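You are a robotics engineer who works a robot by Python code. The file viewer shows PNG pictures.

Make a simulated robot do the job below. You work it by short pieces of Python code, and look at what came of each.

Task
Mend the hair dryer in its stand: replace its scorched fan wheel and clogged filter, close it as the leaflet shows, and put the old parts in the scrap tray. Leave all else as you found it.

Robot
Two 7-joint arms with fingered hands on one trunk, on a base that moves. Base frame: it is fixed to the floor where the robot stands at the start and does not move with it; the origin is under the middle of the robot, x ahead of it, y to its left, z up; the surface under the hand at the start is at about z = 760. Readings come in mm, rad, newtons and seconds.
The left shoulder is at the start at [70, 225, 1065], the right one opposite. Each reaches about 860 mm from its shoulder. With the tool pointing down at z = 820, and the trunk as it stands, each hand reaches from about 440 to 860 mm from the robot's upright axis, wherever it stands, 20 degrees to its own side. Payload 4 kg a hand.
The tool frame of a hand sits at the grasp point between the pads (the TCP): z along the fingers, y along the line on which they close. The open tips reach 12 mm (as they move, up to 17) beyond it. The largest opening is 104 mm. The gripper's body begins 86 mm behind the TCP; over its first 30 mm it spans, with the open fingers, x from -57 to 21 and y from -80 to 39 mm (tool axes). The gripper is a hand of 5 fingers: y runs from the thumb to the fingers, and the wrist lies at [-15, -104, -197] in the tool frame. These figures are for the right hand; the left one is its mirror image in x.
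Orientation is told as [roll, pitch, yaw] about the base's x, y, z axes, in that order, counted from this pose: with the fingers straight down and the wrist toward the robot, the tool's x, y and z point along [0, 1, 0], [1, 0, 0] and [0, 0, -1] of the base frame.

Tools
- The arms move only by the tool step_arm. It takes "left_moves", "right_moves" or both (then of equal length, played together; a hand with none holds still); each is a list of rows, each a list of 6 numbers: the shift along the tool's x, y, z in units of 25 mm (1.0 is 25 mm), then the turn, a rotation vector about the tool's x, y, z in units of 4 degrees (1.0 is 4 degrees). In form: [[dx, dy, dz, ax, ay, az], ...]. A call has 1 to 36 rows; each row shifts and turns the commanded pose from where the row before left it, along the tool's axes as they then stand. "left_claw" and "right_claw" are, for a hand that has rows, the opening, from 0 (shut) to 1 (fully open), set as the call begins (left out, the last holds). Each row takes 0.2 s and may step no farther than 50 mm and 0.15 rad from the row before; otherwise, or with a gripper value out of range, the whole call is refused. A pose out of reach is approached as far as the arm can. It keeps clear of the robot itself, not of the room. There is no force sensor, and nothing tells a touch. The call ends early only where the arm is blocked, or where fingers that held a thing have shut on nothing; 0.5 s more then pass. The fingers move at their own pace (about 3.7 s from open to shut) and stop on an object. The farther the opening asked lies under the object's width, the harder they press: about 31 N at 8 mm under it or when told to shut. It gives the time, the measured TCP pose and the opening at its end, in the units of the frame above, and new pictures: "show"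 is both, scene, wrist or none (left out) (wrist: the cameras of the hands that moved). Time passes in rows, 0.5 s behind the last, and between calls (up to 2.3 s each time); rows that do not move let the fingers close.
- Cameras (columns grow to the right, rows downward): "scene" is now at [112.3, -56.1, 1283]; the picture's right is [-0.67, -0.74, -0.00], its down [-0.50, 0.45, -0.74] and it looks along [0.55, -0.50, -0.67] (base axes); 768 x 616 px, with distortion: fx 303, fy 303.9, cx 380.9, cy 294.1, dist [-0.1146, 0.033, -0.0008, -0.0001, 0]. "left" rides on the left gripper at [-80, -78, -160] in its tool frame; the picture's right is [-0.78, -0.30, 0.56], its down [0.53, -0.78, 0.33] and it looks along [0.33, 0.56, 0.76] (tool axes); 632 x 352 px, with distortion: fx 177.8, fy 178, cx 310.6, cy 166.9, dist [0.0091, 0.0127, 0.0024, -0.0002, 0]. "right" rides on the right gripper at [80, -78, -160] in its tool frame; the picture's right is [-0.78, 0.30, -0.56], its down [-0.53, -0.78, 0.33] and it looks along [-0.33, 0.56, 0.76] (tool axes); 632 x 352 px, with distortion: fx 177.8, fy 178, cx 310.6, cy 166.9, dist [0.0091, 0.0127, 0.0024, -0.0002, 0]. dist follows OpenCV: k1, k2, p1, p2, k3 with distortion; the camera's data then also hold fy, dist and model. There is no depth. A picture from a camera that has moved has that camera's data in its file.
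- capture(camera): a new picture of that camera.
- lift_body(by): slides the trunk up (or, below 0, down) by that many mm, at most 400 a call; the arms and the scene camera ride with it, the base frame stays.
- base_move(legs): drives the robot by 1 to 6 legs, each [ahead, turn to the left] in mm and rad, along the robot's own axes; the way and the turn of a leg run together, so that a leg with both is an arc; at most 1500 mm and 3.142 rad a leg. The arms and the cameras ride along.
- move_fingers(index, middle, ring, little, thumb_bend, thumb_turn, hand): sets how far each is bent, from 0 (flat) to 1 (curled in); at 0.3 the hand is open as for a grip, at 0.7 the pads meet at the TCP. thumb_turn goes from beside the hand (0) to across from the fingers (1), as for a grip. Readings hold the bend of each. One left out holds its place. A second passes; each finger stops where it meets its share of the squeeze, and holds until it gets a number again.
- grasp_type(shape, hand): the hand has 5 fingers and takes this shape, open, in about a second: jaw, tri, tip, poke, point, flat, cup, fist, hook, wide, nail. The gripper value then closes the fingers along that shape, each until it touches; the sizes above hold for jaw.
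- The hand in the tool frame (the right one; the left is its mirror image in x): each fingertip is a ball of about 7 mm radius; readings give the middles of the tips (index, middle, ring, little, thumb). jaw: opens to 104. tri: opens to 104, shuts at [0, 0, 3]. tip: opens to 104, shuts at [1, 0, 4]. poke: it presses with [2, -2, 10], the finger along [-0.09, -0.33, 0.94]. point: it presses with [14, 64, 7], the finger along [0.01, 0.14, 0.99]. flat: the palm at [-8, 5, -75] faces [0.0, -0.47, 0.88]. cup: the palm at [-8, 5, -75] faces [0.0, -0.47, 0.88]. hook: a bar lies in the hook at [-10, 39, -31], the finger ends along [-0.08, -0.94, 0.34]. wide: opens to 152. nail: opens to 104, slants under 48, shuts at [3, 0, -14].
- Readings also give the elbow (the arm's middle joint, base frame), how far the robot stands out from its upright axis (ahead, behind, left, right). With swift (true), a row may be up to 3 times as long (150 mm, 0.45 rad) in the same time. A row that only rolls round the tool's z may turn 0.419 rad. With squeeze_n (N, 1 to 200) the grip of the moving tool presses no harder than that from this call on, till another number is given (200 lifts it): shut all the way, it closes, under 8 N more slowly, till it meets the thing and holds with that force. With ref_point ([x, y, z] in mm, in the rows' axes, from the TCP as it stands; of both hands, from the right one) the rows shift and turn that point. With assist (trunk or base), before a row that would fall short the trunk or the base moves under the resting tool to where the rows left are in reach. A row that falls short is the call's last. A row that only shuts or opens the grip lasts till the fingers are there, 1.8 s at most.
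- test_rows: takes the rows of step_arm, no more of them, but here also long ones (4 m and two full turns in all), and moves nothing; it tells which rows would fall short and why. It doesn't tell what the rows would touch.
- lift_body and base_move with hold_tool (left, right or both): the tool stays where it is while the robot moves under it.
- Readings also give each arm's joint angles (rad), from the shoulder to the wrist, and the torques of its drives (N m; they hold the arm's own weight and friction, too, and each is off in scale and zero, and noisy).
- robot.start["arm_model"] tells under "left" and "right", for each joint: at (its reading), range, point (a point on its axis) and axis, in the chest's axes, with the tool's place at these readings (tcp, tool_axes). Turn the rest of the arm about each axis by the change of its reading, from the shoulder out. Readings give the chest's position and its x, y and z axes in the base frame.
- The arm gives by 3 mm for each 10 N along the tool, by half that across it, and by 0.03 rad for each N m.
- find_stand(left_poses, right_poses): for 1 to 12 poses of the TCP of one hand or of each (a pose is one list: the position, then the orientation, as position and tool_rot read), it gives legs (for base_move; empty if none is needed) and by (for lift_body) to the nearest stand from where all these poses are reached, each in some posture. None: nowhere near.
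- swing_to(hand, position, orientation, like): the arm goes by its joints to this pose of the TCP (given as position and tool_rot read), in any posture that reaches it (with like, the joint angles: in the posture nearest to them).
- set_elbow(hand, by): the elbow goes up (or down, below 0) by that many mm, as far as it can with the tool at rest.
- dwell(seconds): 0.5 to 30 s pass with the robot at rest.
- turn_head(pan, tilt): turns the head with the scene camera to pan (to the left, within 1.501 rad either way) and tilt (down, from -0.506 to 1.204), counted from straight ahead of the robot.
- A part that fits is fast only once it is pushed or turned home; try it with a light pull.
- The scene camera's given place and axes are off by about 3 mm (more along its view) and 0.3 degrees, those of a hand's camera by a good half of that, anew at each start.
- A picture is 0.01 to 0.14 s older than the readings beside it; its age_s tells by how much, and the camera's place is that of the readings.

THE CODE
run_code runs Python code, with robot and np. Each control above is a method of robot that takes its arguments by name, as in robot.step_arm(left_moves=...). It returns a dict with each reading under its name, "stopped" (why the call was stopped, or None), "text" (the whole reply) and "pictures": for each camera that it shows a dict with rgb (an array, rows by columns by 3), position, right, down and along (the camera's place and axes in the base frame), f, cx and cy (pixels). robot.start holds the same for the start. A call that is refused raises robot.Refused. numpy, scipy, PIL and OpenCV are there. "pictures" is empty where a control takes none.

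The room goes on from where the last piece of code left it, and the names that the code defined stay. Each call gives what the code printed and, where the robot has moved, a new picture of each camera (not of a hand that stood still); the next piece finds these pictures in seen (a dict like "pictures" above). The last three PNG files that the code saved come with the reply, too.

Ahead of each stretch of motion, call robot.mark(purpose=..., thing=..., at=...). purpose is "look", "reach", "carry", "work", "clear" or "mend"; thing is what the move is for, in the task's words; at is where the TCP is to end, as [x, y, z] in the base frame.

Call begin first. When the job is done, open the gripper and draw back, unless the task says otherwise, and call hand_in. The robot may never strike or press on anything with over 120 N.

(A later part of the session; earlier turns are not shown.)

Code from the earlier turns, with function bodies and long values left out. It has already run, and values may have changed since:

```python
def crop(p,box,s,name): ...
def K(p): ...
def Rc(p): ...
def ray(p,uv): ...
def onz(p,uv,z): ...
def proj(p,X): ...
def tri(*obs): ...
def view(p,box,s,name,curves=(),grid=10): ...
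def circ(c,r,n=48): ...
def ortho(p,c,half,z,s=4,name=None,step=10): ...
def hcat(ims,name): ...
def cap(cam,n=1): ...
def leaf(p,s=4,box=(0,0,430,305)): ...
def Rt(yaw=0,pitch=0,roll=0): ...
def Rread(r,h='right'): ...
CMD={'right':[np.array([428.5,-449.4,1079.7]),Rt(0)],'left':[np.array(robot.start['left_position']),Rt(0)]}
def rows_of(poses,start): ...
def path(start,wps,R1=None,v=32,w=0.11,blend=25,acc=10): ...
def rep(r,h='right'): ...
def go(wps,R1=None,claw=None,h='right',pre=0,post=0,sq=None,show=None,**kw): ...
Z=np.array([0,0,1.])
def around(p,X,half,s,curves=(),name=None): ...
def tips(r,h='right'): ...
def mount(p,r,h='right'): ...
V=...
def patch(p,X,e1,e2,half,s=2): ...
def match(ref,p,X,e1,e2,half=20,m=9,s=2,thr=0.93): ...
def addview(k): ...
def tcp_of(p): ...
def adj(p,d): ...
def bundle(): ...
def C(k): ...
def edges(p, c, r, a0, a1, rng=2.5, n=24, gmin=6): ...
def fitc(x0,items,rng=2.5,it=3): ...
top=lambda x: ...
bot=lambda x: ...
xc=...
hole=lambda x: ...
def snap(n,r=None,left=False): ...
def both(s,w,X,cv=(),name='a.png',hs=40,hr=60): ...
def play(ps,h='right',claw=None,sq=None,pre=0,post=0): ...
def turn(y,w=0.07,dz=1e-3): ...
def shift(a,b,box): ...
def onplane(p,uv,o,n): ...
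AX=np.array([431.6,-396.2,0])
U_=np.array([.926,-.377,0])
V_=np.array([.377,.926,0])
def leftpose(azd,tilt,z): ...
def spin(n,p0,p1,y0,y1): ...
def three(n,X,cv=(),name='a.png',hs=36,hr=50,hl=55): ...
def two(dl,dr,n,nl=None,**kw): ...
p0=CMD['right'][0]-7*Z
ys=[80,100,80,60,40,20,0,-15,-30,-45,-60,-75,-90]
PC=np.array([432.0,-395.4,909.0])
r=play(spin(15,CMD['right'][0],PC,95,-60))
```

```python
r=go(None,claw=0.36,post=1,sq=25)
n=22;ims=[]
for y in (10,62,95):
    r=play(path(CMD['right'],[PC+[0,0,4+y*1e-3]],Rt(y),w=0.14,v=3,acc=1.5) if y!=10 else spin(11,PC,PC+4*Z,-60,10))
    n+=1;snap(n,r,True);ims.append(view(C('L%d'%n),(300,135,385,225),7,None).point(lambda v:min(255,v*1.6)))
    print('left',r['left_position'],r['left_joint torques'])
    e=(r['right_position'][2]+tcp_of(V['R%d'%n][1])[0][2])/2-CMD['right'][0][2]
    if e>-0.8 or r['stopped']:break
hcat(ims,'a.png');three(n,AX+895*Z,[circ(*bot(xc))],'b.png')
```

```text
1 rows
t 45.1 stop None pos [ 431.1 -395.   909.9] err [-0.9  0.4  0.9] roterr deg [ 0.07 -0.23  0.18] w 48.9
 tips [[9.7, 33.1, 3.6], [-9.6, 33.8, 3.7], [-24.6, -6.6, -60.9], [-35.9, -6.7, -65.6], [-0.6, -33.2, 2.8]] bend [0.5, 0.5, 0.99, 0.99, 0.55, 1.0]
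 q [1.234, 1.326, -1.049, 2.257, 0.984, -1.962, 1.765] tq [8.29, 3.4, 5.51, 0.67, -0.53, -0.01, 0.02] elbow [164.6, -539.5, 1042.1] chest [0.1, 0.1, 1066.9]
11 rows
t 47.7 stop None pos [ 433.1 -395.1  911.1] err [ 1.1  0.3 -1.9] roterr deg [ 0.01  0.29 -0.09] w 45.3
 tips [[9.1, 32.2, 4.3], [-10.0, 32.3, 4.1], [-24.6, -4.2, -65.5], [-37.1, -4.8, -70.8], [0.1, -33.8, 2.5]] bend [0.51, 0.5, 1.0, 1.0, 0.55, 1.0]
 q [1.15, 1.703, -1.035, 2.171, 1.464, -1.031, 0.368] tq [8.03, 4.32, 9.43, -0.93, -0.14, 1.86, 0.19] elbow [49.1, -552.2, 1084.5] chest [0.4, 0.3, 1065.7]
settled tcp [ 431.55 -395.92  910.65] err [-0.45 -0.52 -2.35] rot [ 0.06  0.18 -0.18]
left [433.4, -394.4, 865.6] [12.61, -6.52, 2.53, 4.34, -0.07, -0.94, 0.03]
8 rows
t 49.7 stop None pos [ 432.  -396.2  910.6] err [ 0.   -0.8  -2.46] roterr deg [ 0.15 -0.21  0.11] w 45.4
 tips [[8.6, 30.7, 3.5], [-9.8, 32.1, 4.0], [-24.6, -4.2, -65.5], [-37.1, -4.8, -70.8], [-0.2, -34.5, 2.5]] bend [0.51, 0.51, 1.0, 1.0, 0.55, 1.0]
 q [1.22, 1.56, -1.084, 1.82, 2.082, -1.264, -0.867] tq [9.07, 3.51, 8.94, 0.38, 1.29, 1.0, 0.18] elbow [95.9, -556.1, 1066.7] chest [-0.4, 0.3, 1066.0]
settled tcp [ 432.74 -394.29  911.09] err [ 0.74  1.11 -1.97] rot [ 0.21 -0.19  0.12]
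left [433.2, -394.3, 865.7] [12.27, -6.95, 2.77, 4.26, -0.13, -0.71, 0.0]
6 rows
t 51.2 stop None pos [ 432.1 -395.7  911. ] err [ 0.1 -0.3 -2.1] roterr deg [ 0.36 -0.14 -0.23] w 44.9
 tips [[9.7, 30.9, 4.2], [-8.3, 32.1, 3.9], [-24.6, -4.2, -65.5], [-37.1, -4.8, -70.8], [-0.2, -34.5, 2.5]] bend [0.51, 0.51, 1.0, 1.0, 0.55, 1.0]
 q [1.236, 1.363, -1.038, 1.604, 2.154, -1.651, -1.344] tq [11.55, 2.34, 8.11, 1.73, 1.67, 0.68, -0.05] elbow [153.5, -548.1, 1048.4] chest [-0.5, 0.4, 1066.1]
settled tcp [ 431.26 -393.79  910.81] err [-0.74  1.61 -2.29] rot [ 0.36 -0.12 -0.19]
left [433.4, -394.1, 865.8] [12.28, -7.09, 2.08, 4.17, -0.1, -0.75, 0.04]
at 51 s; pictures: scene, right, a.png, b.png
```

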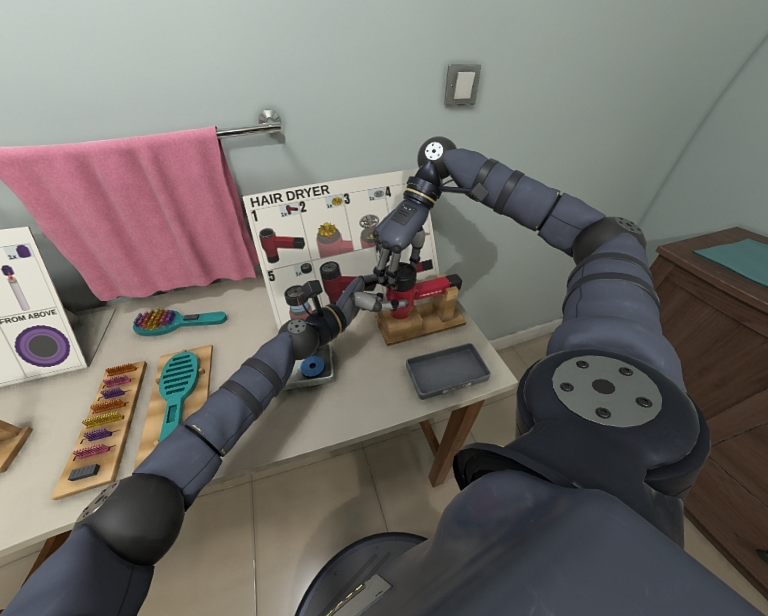

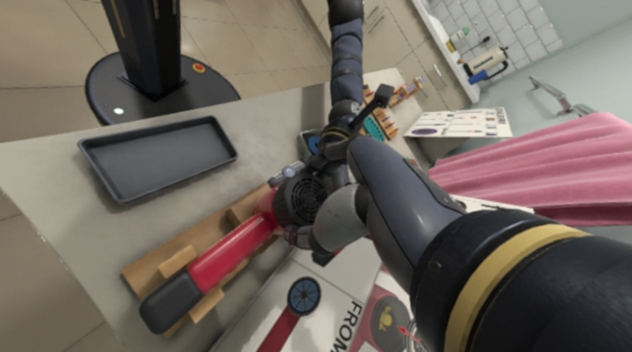

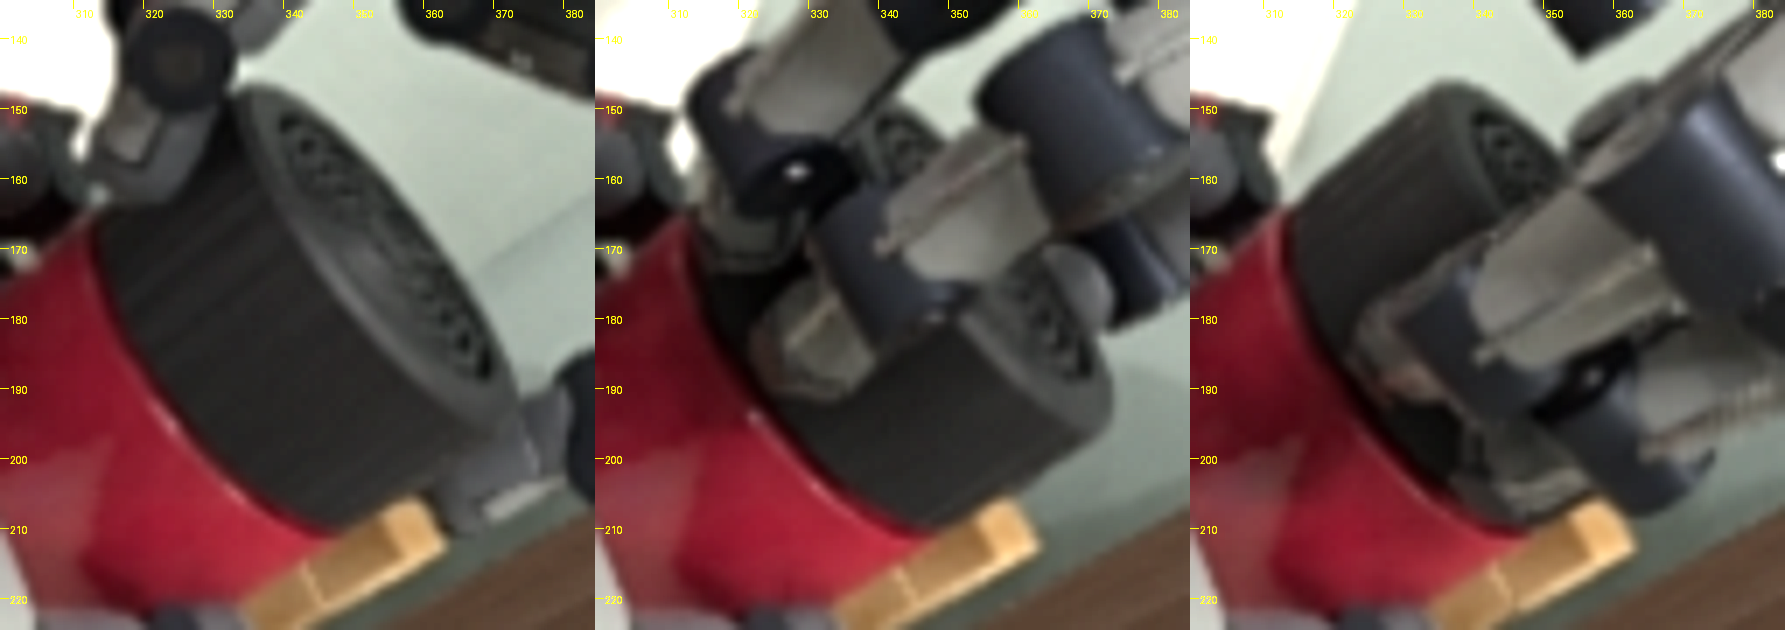

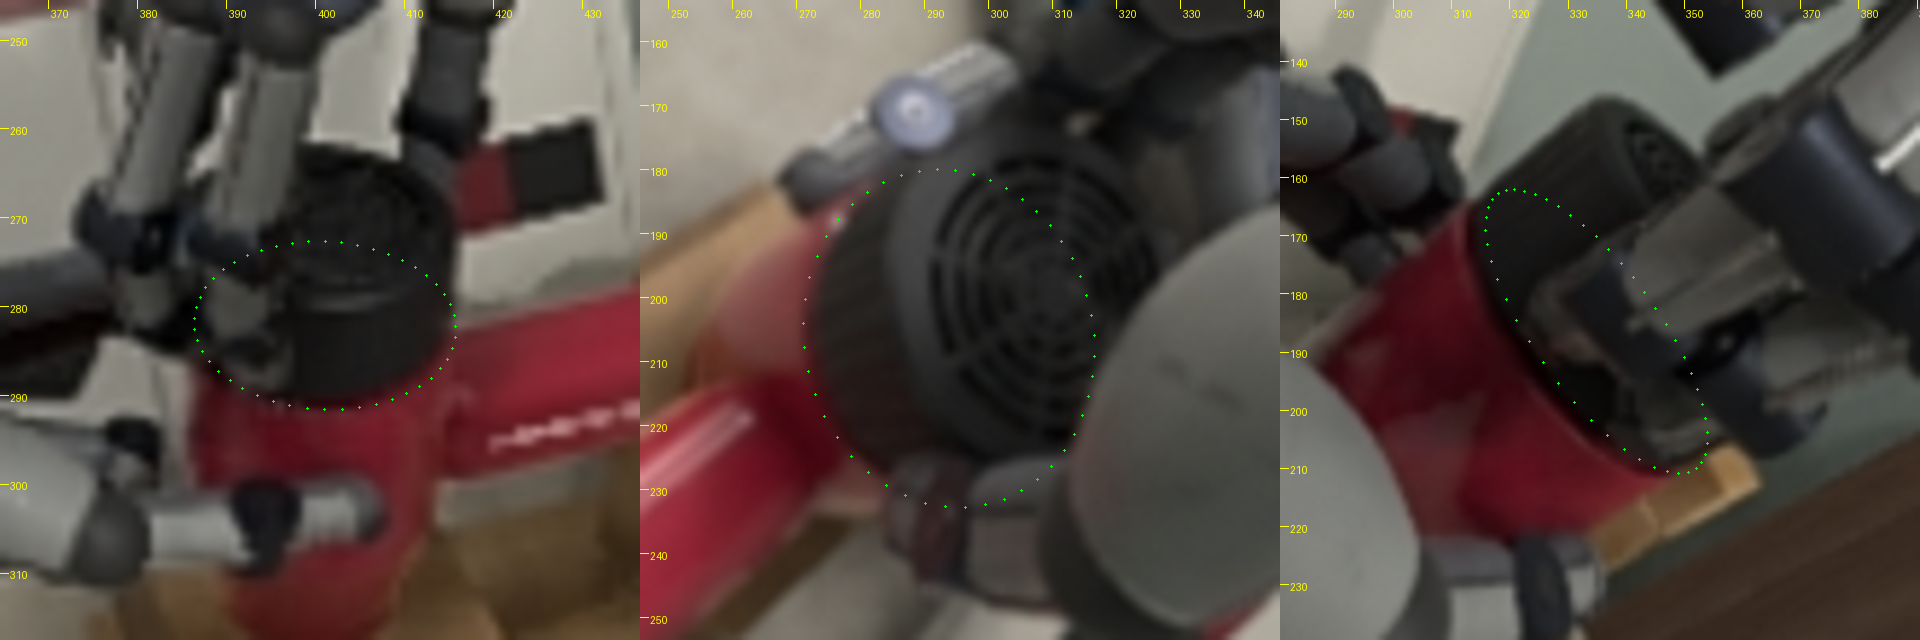

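```python
TOT=220
def stroke(zg,stops=(10,62,95)):
    global n,TOT,r
    P0=np.r_[PC[:2],zg]
    r=go(None,claw=0.68,post=1)
    r=play(spin(13,CMD['right'][0],P0,95,-60))
    r=go(None,claw=0.36,post=1,sq=25)
    ims=[];y0=-60
    for y in stops:
        r=play(spin(max(4,int((y-y0)/10)+2),CMD['right'][0],P0+(4+(y+60)/180)*Z,y0,y));TOT+=y-y0;y0=y
        n+=1;snap(n,r,True);ims.append(view(C('L%d'%n),(300,135,385,225),7,None).point(lambda v:min(255,v*1.6)))
        print('TOT',TOT,'left',r['left_position'],r['left_joint torques'])
        e=(r['right_position'][2]+tcp_of(V['R%d'%n][1])[0][2])/2-CMD['right'][0][2]
        if e>-0.8 or r['stopped']:break
    hcat(ims,'a.png');three(n,AX+895*Z,[circ(*bot(xc))],'b.png')
stroke(910,(30,62,95))
```

```text
1 rows
t 52.7 stop None pos [ 431.5 -394.6  914.3] err [-0.5  0.8  1.2] roterr deg [ 0.2  -0.27 -0.18] w 72.9
 tips [[9.1, 41.2, 4.6], [-8.2, 43.0, 4.0], [-24.7, -6.5, -58.3], [-35.9, -7.7, -62.3], [0.7, -44.3, 3.5]] bend [0.43, 0.43, 0.97, 0.97, 0.42, 0.99]
 q [1.237, 1.361, -1.038, 1.604, 2.154, -1.656, -1.342] tq [9.59, 4.35, 6.0, 0.32, 0.67, 0.12, 0.03] elbow [153.5, -548.1, 1048.4] chest [-0.9, 1.0, 1065.3]
13 rows
t 55.8 stop None pos [ 430.5 -394.8  911. ] err [-1.5  0.6  1. ] roterr deg [ 0.18 -0.43  0.07] w 72.6
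 tips [[9.1, 41.2, 4.6], [-8.2, 43.0, 4.0], [-25.3, -6.4, -56.8], [-35.9, -7.7, -62.3], [0.7, -44.3, 3.5]] bend [0.43, 0.43, 0.95, 0.96, 0.42, 0.99]
 q [1.223, 1.323, -1.033, 2.257, 0.983, -1.969, 1.766] tq [7.9, 3.87, 5.41, 0.32, -0.66, -0.08, 0.03] elbow [164.2, -539.7, 1042.0] chest [-0.9, 1.0, 1065.4]
1 rows
t 57.1 stop None pos [ 431.3 -394.8  908.8] err [-0.7  0.6 -1.2] roterr deg [ 0.14 -0.12  0.18] w 47.9
 tips [[8.9, 33.1, 4.1], [-9.3, 34.1, 3.5], [-25.2, -6.4, -60.6], [-35.6, -8.0, -66.1], [-0.5, -31.9, 3.4]] bend [0.5, 0.49, 0.99, 1.0, 0.55, 1.0]
 q [1.223, 1.323, -1.033, 2.255, 0.983, -1.965, 1.761] tq [8.4, 3.87, 5.28, 0.68, -0.49, -0.16, 0.03] elbow [164.2, -539.7, 1042.0] chest [-0.7, 0.8, 1065.4]
11 rows
t 59.6 stop None pos [ 431.2 -394.8  911.5] err [-0.8  0.6 -3. ] roterr deg [ 0.04  0.16 -0.21] w 45.8
 tips [[8.3, 32.5, 4.2], [-9.7, 33.6, 3.9], [-24.6, -4.8, -65.2], [-36.7, -6.3, -71.1], [0.5, -34.4, 3.3]] bend [0.51, 0.5, 1.0, 1.0, 0.55, 1.0]
 q [1.138, 1.691, -1.03, 2.049, 1.772, -1.011, -0.173] tq [8.75, 5.76, 9.5, -0.63, 0.35, 1.78, 0.05] elbow [54.2, -557.8, 1082.4] chest [0.5, -0.2, 1065.4]
settled tcp [ 431.67 -395.69  912.13] err [-0.33 -0.29 -2.37] rot [ 0.12  0.21 -0.15]
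TOT 310 left [433.1, -395.5, 864.7] [11.8, -6.1, 2.63, 3.97, -0.15, -0.61, -0.02]
5 rows
t 61.0 stop None pos [ 431.4 -395.   911.9] err [-0.6   0.4  -2.78] roterr deg [0.   0.13 0.17] w 46.1
 tips [[8.7, 30.2, 3.8], [-9.7, 33.6, 3.9], [-24.6, -4.8, -65.2], [-36.7, -6.3, -71.1], [-0.4, -35.5, 2.5]] bend [0.51, 0.5, 1.0, 1.0, 0.55, 1.0]
 q [1.148, 1.552, -1.004, 1.815, 2.077, -1.276, -0.862] tq [10.8, 4.88, 9.93, -0.37, 1.25, 1.47, 0.0] elbow [93.7, -551.1, 1065.9] chest [0.0, -0.4, 1065.4]
settled tcp [ 433.15 -394.44  912.55] err [ 1.15  0.96 -2.13] rot [0.01 0.19 0.33]
TOT 342 left [433.4, -395.4, 864.7] [12.37, -7.05, 2.39, 4.0, -0.14, -1.05, -0.05]
5 rows
t 62.5 stop None pos [ 430.4 -396.   911.2] err [-1.6  -0.6  -3.66] roterr deg [-0.01  0.06  0.11] w 45.3
 tips [[8.7, 30.2, 3.8], [-8.2, 31.9, 4.1], [-24.6, -4.8, -65.2], [-36.7, -6.3, -71.1], [-0.4, -35.5, 2.5]] bend [0.51, 0.5, 1.0, 1.0, 0.55, 1.0]
 q [1.204, 1.354, -1.004, 1.6, 2.142, -1.665, -1.344] tq [12.92, 4.72, 9.61, 1.07, 1.92, 0.98, -0.06] elbow [156.9, -542.6, 1047.0] chest [0.6, 0.0, 1067.9]
settled tcp [ 432.24 -393.78  912.94] err [ 0.24  1.62 -1.92] rot [0.14 0.13 0.29]
TOT 375 left [433.6, -395.0, 864.6] [11.88, -7.21, 2.26, 4.15, -0.23, -0.88, -0.02]
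at 62 s; pictures: scene, a.png, b.png
```

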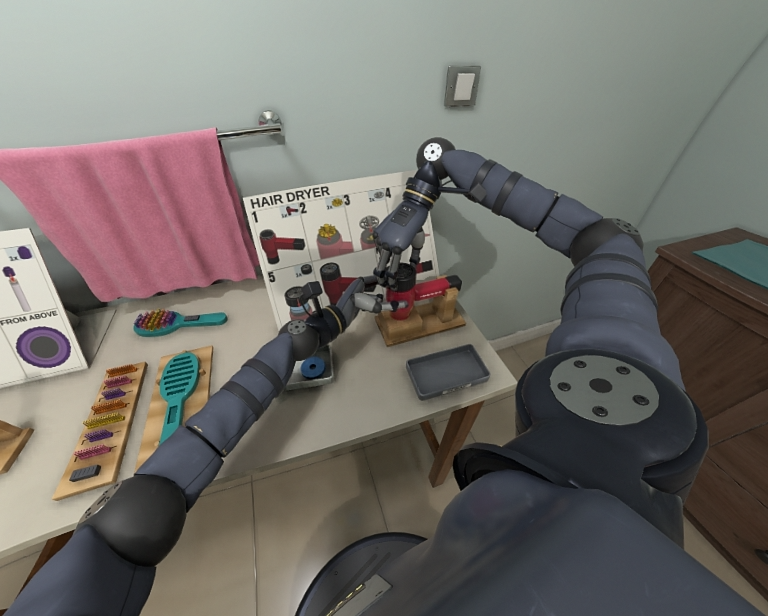

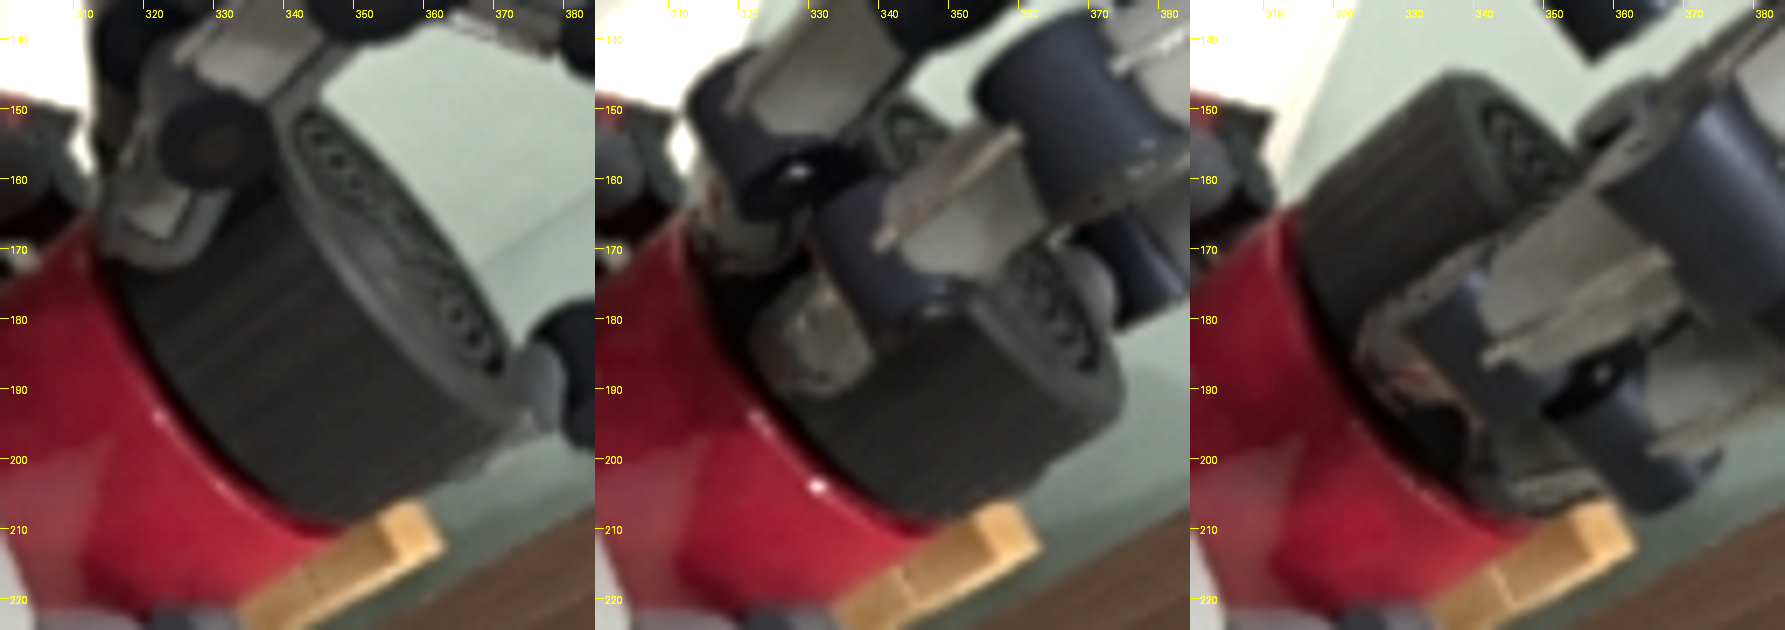

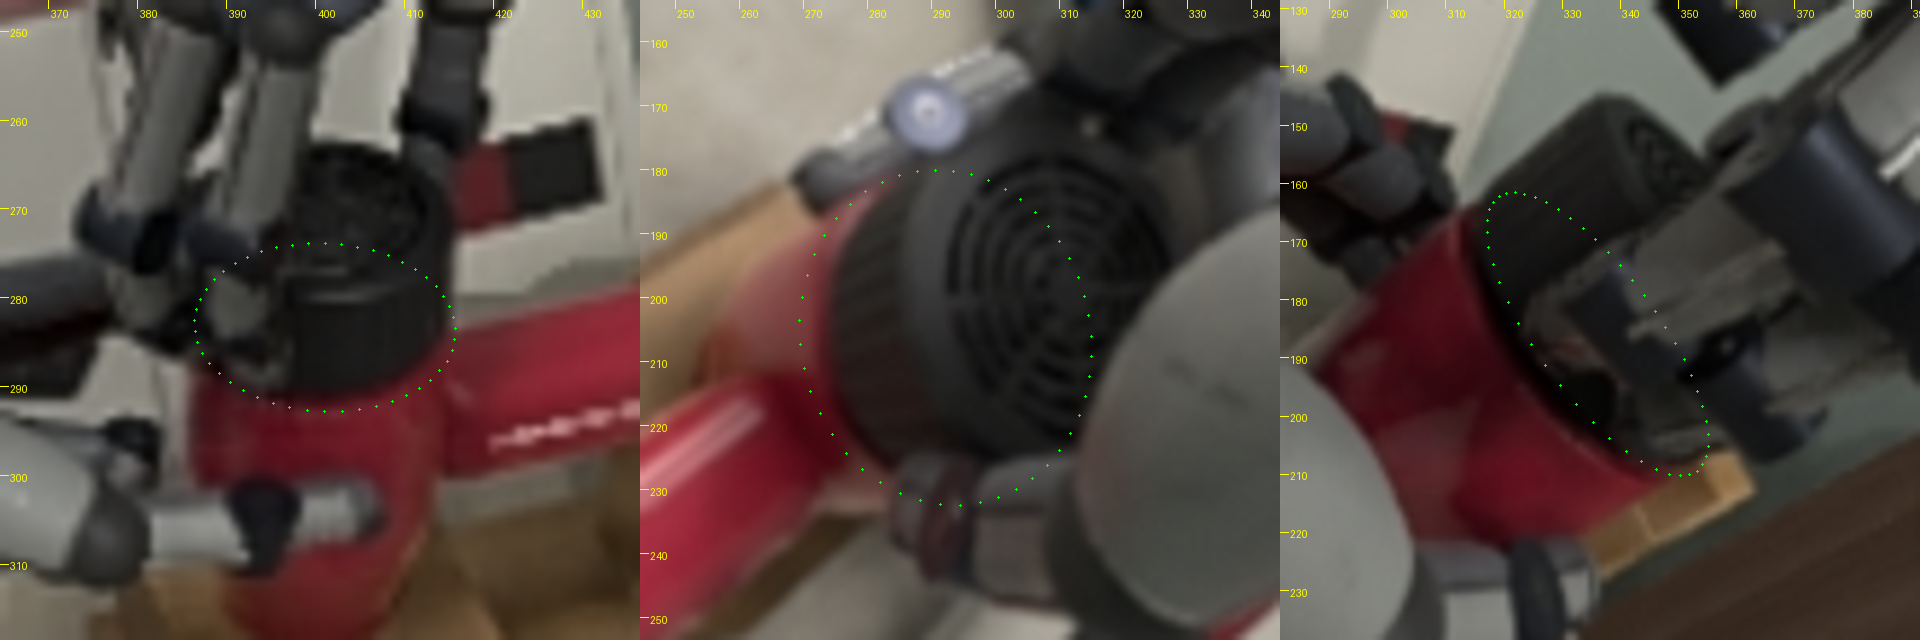

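```python
stroke(912,(30,95))
```

```text
1 rows
t 64.0 stop None pos [ 431.8 -395.5  915.2] err [-0.2  -0.1   0.34] roterr deg [ 0.12 -0.1   0.05] w 73.1
 tips [[8.8, 42.5, 3.5], [-9.5, 42.7, 5.0], [-25.9, -6.0, -55.9], [-37.3, -8.0, -64.5], [-0.1, -44.4, 3.3]] bend [0.43, 0.42, 0.96, 0.97, 0.42, 0.99]
 q [1.208, 1.354, -1.002, 1.602, 2.143, -1.663, -1.339] tq [8.9, 4.52, 6.48, 0.31, 0.67, 0.08, 0.02] elbow [156.0, -541.5, 1045.6] chest [-0.9, 0.3, 1067.2]
13 rows
t 67.1 stop None pos [ 430.9 -392.9  913. ] err [-1.1  2.5  1. ] roterr deg [ 0.02  0.08 -0.1 ] w 73.3
 tips [[8.8, 42.5, 3.5], [-9.5, 42.7, 5.0], [-24.9, -7.4, -55.0], [-36.8, -7.9, -62.2], [-0.1, -44.4, 3.3]] bend [0.43, 0.42, 0.95, 0.96, 0.42, 0.99]
 q [1.26, 1.321, -1.061, 2.251, 0.998, -1.974, 1.765] tq [8.74, 2.44, 5.47, -0.46, -0.63, -0.25, 0.02] elbow [166.7, -539.9, 1045.3] chest [-0.2, 0.3, 1063.9]
1 rows
t 68.4 stop None pos [ 431.1 -395.3  911.1] err [-0.9  0.1 -0.9] roterr deg [0.05 0.03 0.07] w 48.0
 tips [[10.1, 33.1, 3.2], [-10.1, 33.4, 4.3], [-25.9, -6.8, -60.1], [-36.5, -8.1, -66.5], [0.2, -32.8, 3.4]] bend [0.5, 0.49, 0.98, 1.0, 0.54, 1.0]
 q [1.258, 1.323, -1.061, 2.253, 0.993, -1.972, 1.763] tq [8.84, 3.14, 5.22, 0.44, -0.27, -0.2, -0.04] elbow [165.5, -541.3, 1045.7] chest [-0.0, 0.2, 1063.9]
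11 rows
t 71.1 stop None pos [ 432.5 -395.1  912.6] err [ 0.5  0.3 -3.9] roterr deg [-0.03  0.05  0.42] w 45.9
 tips [[9.5, 32.1, 4.0], [-10.3, 32.5, 3.6], [-24.8, -3.6, -66.2], [-37.1, -5.6, -71.0], [-0.2, -34.5, 3.1]] bend [0.51, 0.5, 1.0, 1.0, 0.55, 1.0]
 q [1.173, 1.684, -1.051, 2.044, 1.775, -1.025, -0.182] tq [8.89, 4.13, 9.44, 0.09, 0.89, 1.91, 0.17] elbow [53.8, -552.6, 1078.9] chest [0.9, -0.1, 1064.5]
settled tcp [ 433.18 -395.14  915.29] err [ 1.18  0.26 -1.21] rot [0.18 0.01 0.47]
TOT 465 left [431.5, -395.7, 864.8] [12.41, -6.58, 2.39, 4.67, -0.03, -0.65, 0.08]
8 rows
t 73.0 stop None pos [ 432.5 -394.4  915.2] err [ 0.5   1.   -1.66] roterr deg [ 0.26 -0.38  0.05] w 45.5
 tips [[9.3, 30.9, 4.3], [-8.7, 31.9, 3.7], [-24.8, -3.6, -66.2], [-37.1, -5.6, -71.0], [2.5, -34.6, 3.0]] bend [0.51, 0.51, 1.0, 1.0, 0.55, 0.99]
 q [1.26, 1.361, -1.059, 1.6, 2.159, -1.655, -1.346] tq [12.26, 2.3, 9.1, 1.04, 1.9, 0.86, -0.01] elbow [154.6, -544.5, 1050.0] chest [0.8, -0.2, 1065.5]
settled tcp [ 434.11 -393.68  915.24] err [ 2.11  1.72 -1.62] rot [ 0.38 -0.28 -0.  ]
TOT 530 left [435.2, -395.1, 865.8] [11.55, -7.26, 2.46, 3.9, -0.16, -0.96, -0.02]
at 73 s; pictures: scene, a.png, b.png
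```

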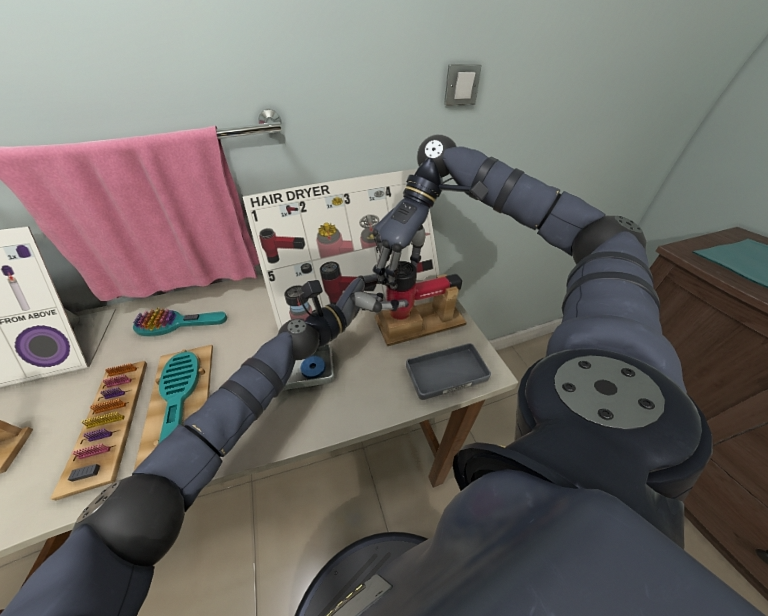

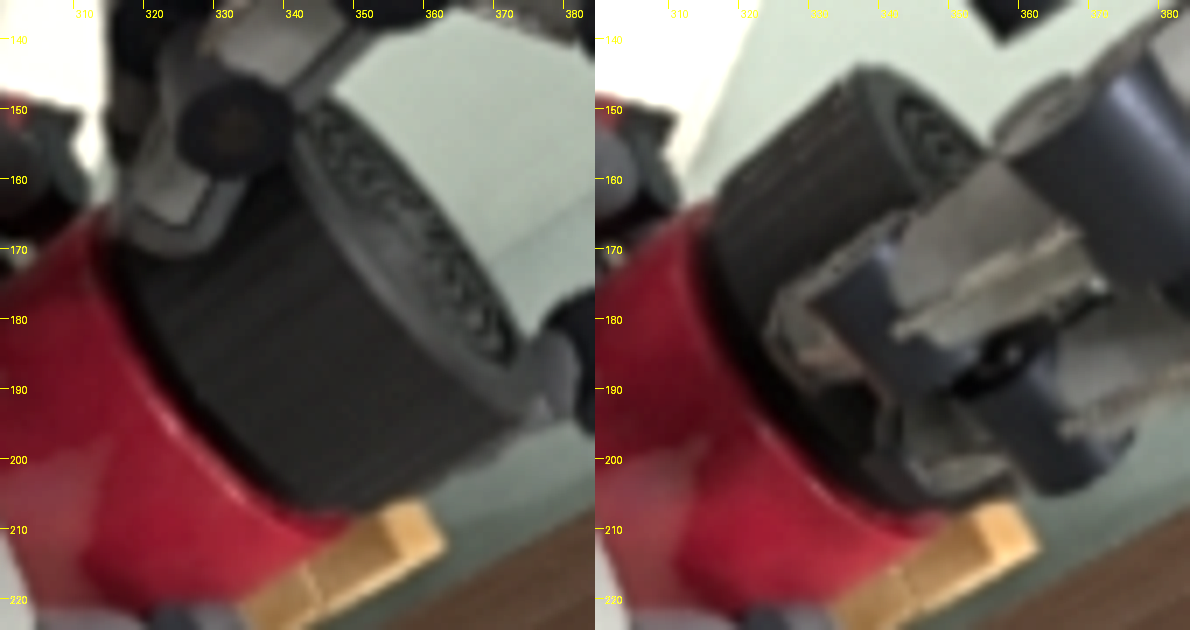

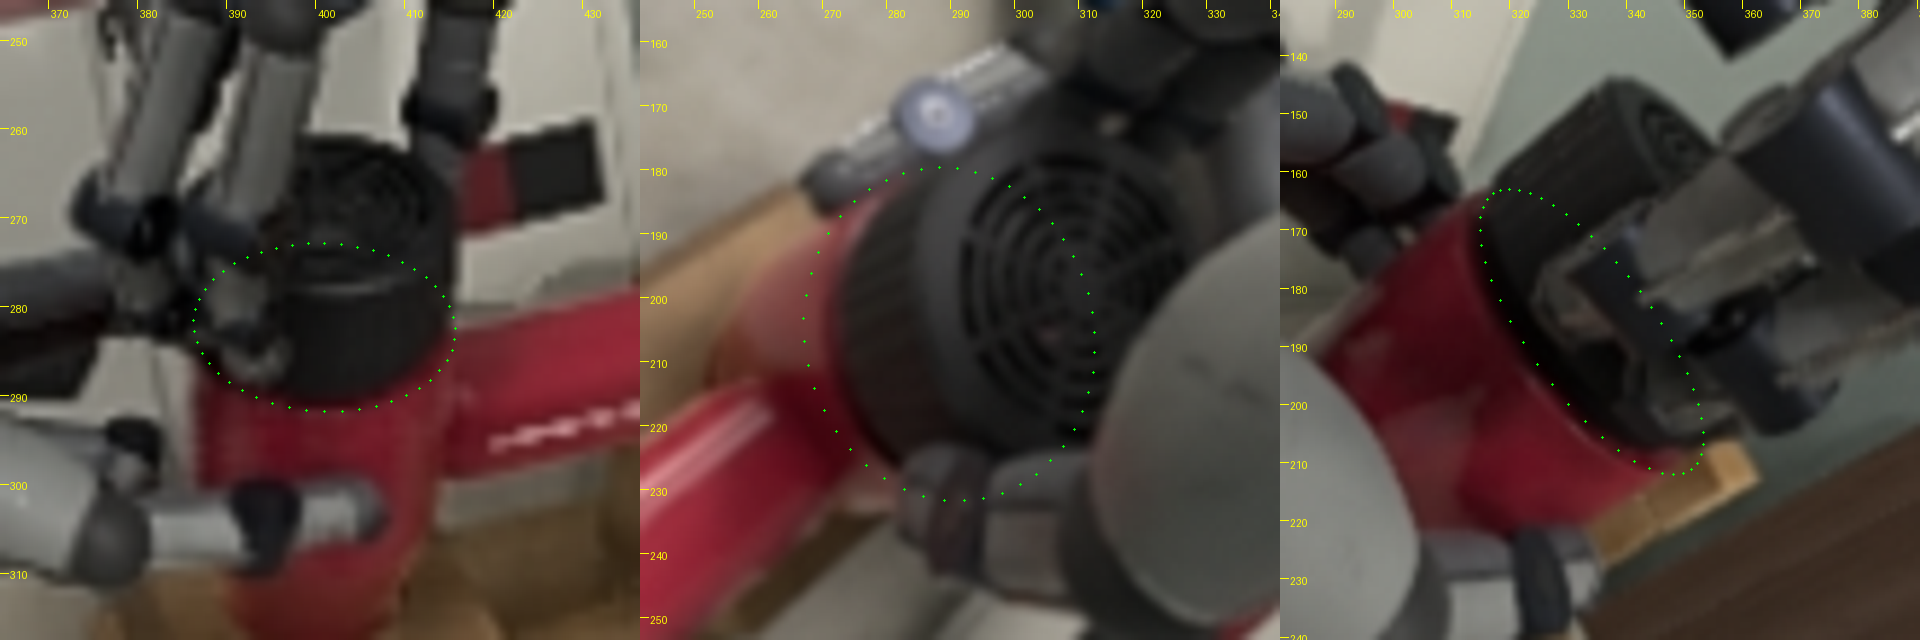

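```python
stroke(914,(30,95))
```

```text
1 rows
t 74.5 stop None pos [ 430.4 -394.3  916.9] err [-1.6   1.1   0.04] roterr deg [ 0.  0. -0.] w 69.3
 tips [[8.4, 42.0, 4.0], [-8.3, 42.1, 4.6], [-24.5, -6.0, -56.7], [-36.4, -7.6, -64.0], [0.2, -44.1, 3.1]] bend [0.43, 0.43, 0.96, 0.98, 0.44, 0.99]
 q [1.265, 1.358, -1.056, 1.602, 2.154, -1.665, -1.333] tq [9.15, 3.95, 6.01, 0.91, 0.67, 0.11, 0.03] elbow [155.6, -545.8, 1049.0] chest [0.7, 0.8, 1064.4]
13 rows
t 77.6 stop None pos [ 431.  -395.5  913.4] err [-1.  -0.1 -0.6] roterr deg [-0.07 -0.11 -0.05] w 68.8
 tips [[8.4, 42.0, 4.0], [-8.3, 42.1, 4.6], [-26.1, -6.0, -55.2], [-36.5, -8.0, -61.6], [0.2, -44.1, 3.1]] bend [0.43, 0.43, 0.95, 0.96, 0.44, 0.99]
 q [1.234, 1.318, -1.026, 2.251, 0.991, -1.983, 1.754] tq [9.18, 2.88, 5.44, -0.03, -0.62, -0.21, -0.01] elbow [168.7, -537.7, 1040.1] chest [0.8, 0.9, 1064.0]
1 rows
t 78.9 stop None pos [ 431.6 -394.7  914.5] err [-0.4  0.7  0.5] roterr deg [-0.01  0.13  0.24] w 47.9
 tips [[9.4, 34.2, 4.4], [-9.5, 34.1, 3.4], [-24.0, -7.0, -61.2], [-36.5, -6.7, -66.8], [0.9, -32.6, 2.8]] bend [0.49, 0.49, 0.99, 1.0, 0.55, 1.0]
 q [1.234, 1.316, -1.026, 2.251, 0.993, -1.984, 1.752] tq [8.61, 3.11, 5.08, 0.34, -0.61, -0.12, -0.01] elbow [168.7, -537.7, 1040.1] chest [0.7, 0.8, 1064.0]
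11 rows
t 81.6 stop None pos [ 431.4 -392.3  919. ] err [-0.6  3.1  0.5] roterr deg [ 0.11 -0.2   0.02] w 47.4
 tips [[8.8, 33.3, 4.1], [-9.5, 34.1, 3.4], [-24.9, -3.6, -66.0], [-37.3, -5.0, -69.4], [0.9, -32.6, 2.8]] bend [0.5, 0.49, 1.0, 1.0, 0.55, 1.0]
 q [1.148, 1.693, -1.019, 2.049, 1.78, -1.021, -0.171] tq [5.84, 5.63, 6.54, -0.66, 0.0, 0.62, 0.07] elbow [51.5, -553.9, 1081.0] chest [0.7, 0.8, 1063.9]
settled tcp [ 432.45 -394.92  919.74] err [0.45 0.48 1.24] rot [ 0.15 -0.28 -0.1 ]
TOT 620 left [432.0, -393.8, 864.8] [12.84, -6.33, 2.88, 3.9, 0.02, -0.49, 0.09]
at 82 s; pictures: scene, right, a.png, b.png
```

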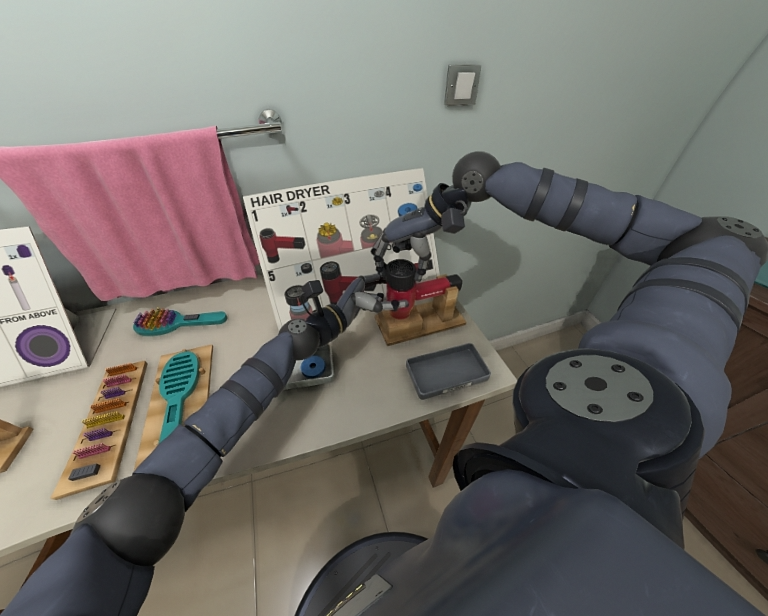

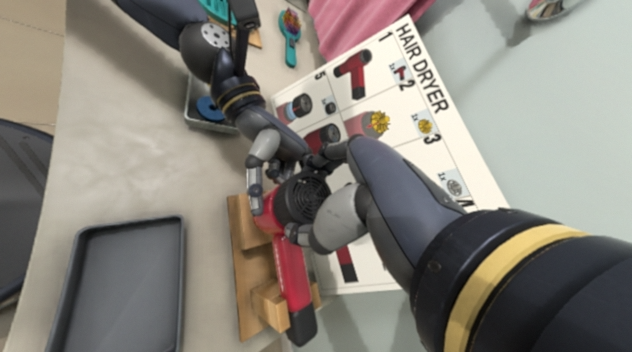

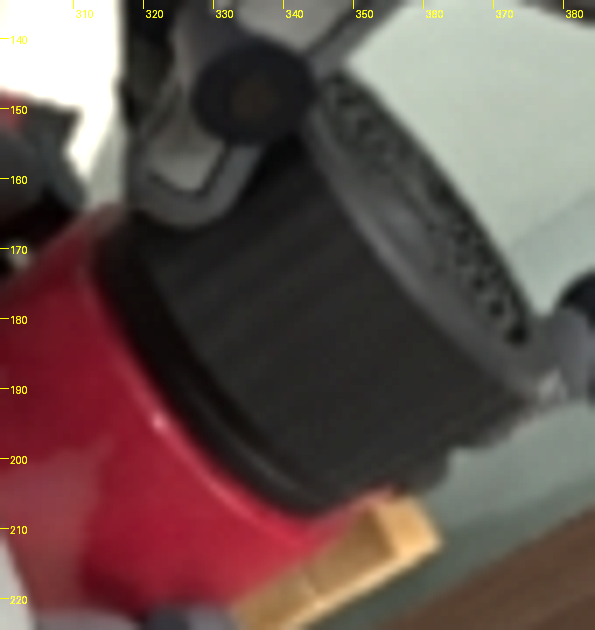

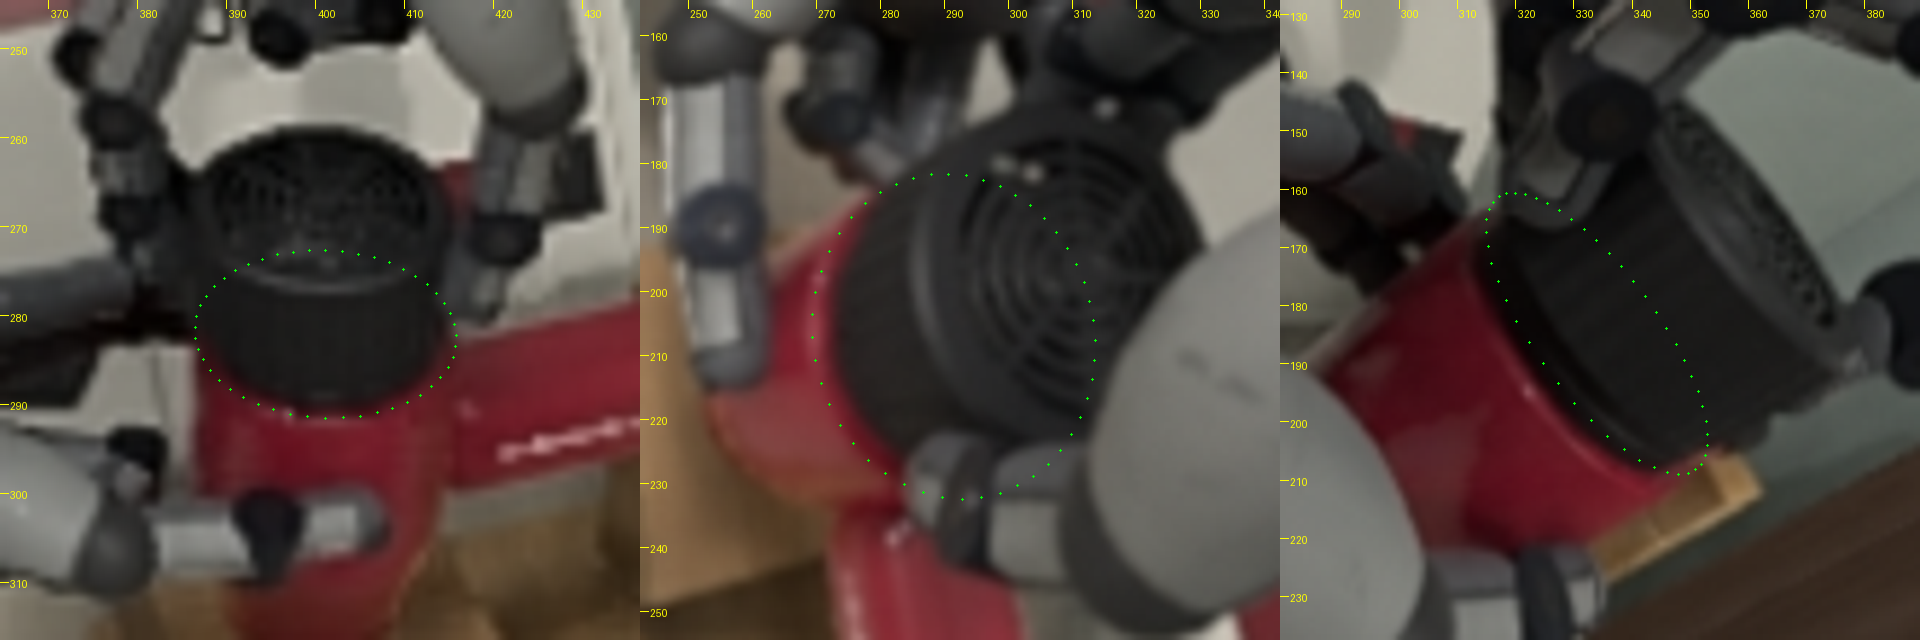

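```python
PCAP=392*U_-118*V_
robot.mark(purpose='carry',thing='end cap of the hair dryer',at=[float(PCAP[0]),float(PCAP[1]),776])
r=go([np.r_[PC[:2],958]],v=9,acc=4)
n+=1;snap(n,r,True);three(n,AX+915*Z,[],'a.png')
for yw in (55,62,68):
    ps=path(CMD['right'],[PCAP+20*U_-15*V_+945*Z,PCAP+850*Z,PCAP+783*Z],Rt(yw),blend=60)
    print(yw,len(ps),robot.test_rows(right_moves=rows_of(ps,CMD['right']))['text'].split('\n')[0])
```

```text
6 rows
t 83.0 stop None pos [ 430.8 -394.8  958.2] err [-1.2  0.6  0.2] roterr deg [-0.33  0.    0.25] w 47.4
 tips [[8.8, 33.3, 4.1], [-9.5, 34.1, 3.4], [-24.9, -3.6, -66.0], [-37.3, -5.0, -69.4], [0.9, -33.5, 2.8]] bend [0.5, 0.49, 1.0, 1.0, 0.55, 1.0]
 q [1.199, 1.656, -0.923, 2.018, 1.81, -1.168, -0.148] tq [5.86, 4.2, 6.16, -0.7, 0.09, 0.63, 0.11] elbow [62.3, -554.9, 1084.0] chest [0.7, 0.8, 1064.0]
settled tcp [ 431.68 -393.23  959.04] err [-0.32  2.17  1.04] rot [-0.08  0.05  0.34]
55 12 right hand would fall short: row 8 (row 8: joint 4 at its end (1 is at the shoulder); short by 32.0 mm and 0.035 rad; another posture of the arm reaches the last pose; with assist the robot looks for a place from which the rows are in reach)
62 12 every row is in reach
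68 12 every row is in reach
at 83 s; pictures: scene, right, a.png
```

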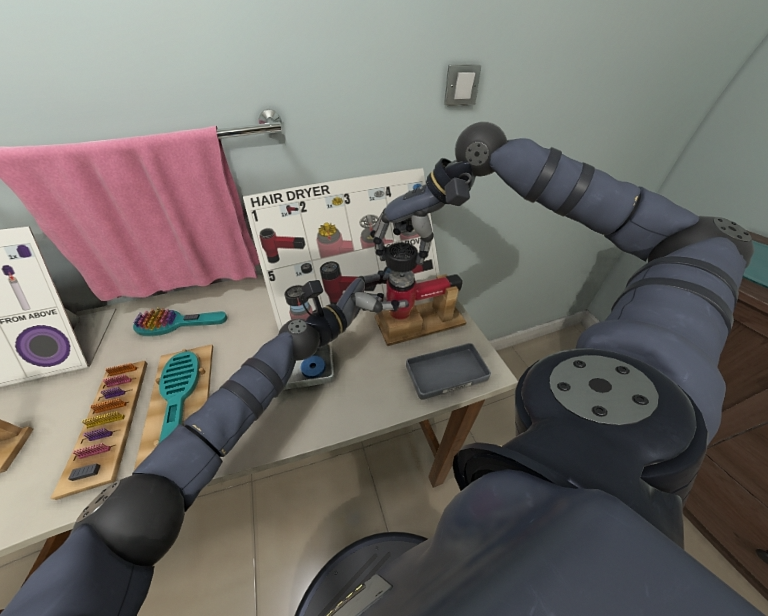

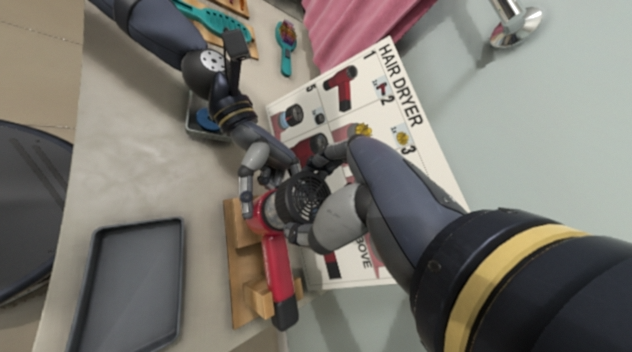

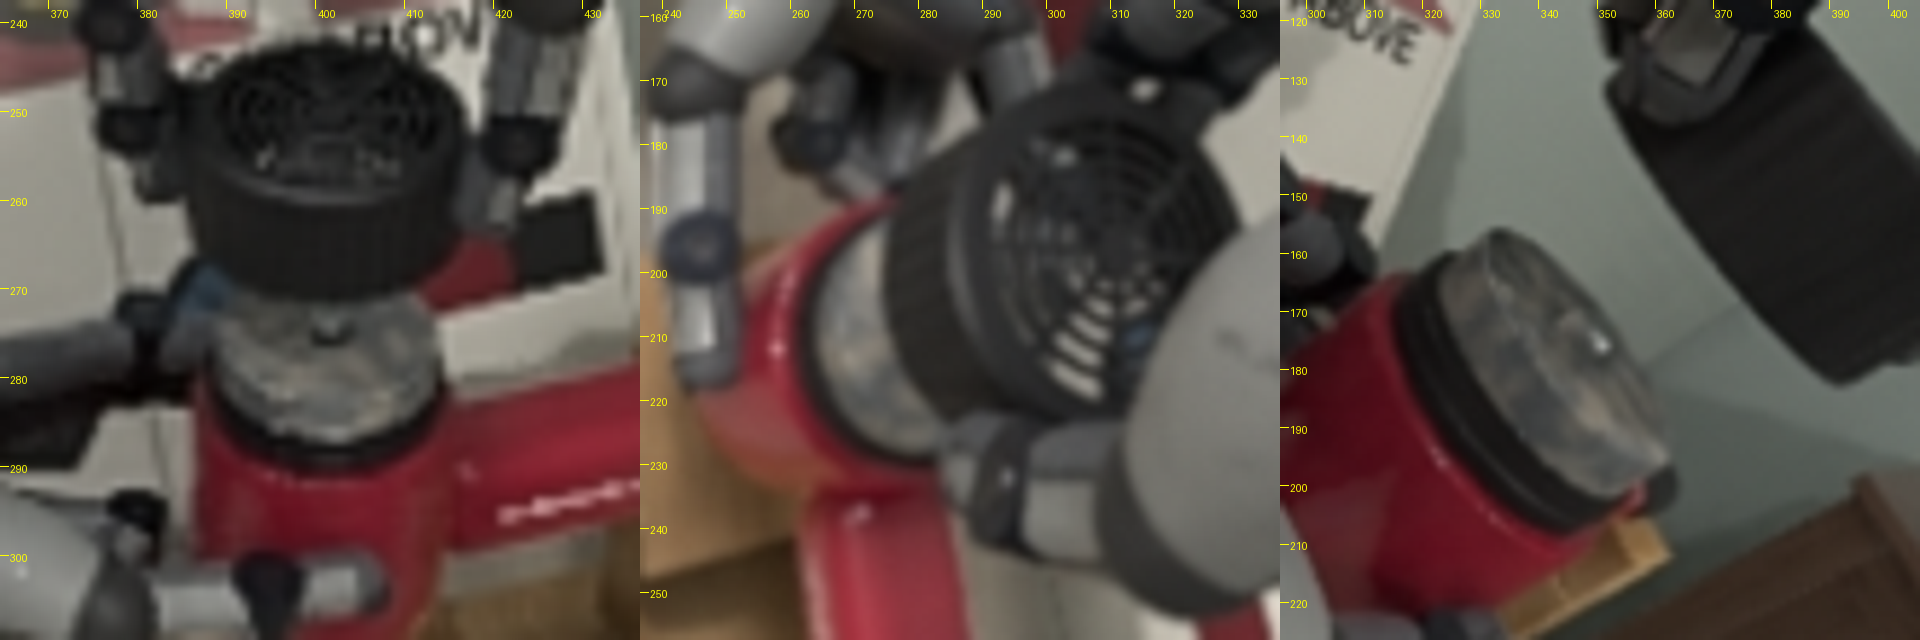

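```python
def uvz(u,v,z): return u*U_+v*V_+z*Z
def safe(ps,**kw):
    t=robot.test_rows(right_moves=rows_of(ps,CMD['right']))['text'].split('\n')[0]
    if not t.startswith('every'): raise Exception(t)
    return play(ps,**kw)
r=safe(path(CMD['right'],[uvz(425,-170,945),PCAP+820*Z,PCAP+783*Z],Rt(62),blend=60,v=30))
n+=1;s,w=snap(n,r,True);print(n)
both(s,w,PCAP+770*Z,[circ(PCAP+767.5*Z,29.3)])
ft=lambda x:((x[0],x[1],x[2]),24.1);fb=lambda x:((x[0],x[1],x[3]),24.1);nb=lambda x:((x[0],x[1],x[4]),x[5])
l=C('L%d'%n)
xo=fitc([432,-396,910,901,893,26],[(s,ft,-80,30),(s,fb,120,240),(s,nb,120,240),(l,ft,-70,70),(l,fb,110,250),(l,nb,110,250),(C('R%d'%(n-1)),fb,130,230),(C('R%d'%(n-1)),nb,120,240)])
cv=[circ(*f(xo)) for f in(ft,fb,nb)]
hcat([around(s,AX+900*Z,25,14,cv),around(l,AX+900*Z,40,9,cv),around(C('R%d'%(n-1)),AX+900*Z,32,8,cv)],'b.png')
```

```text
12 rows
t 85.9 stop None pos [ 317.6 -256.2  783.1] err [-0.91  0.85  0.1 ] roterr deg [ 0.14  0.38 -0.01] w 46.7
 tips [[8.8, 33.3, 4.1], [-7.5, 33.4, 4.5], [-24.9, -3.6, -66.0], [-37.3, -5.0, -69.4], [0.1, -32.4, 2.8]] bend [0.5, 0.49, 1.0, 1.0, 0.55, 1.0]
 q [0.979, 1.662, -1.372, 2.419, 1.581, -0.67, -0.442] tq [3.63, 6.41, 4.44, 2.12, 0.14, 0.73, 0.04] elbow [64.0, -556.1, 1073.4] chest [0.7, 0.8, 1064.8]
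settled tcp [ 319.09 -254.49  782.59] err [ 0.59  2.56 -0.41] rot [0.12 0.3  0.04]
33
fit [ 432.   -397.44  908.44  899.53  888.46   24.37] [(21, 1.76, 0.37), (24, -0.53, 0.27), (24, -0.45, 0.26), (16, -0.62, 2.42), (24, 0.19, 0.65), (23, 0.19, 0.72), (24, 0.02, 0.72), (19, 0.06, 0.66)]
at 86 s; pictures: scene, right, a.png, b.png
```

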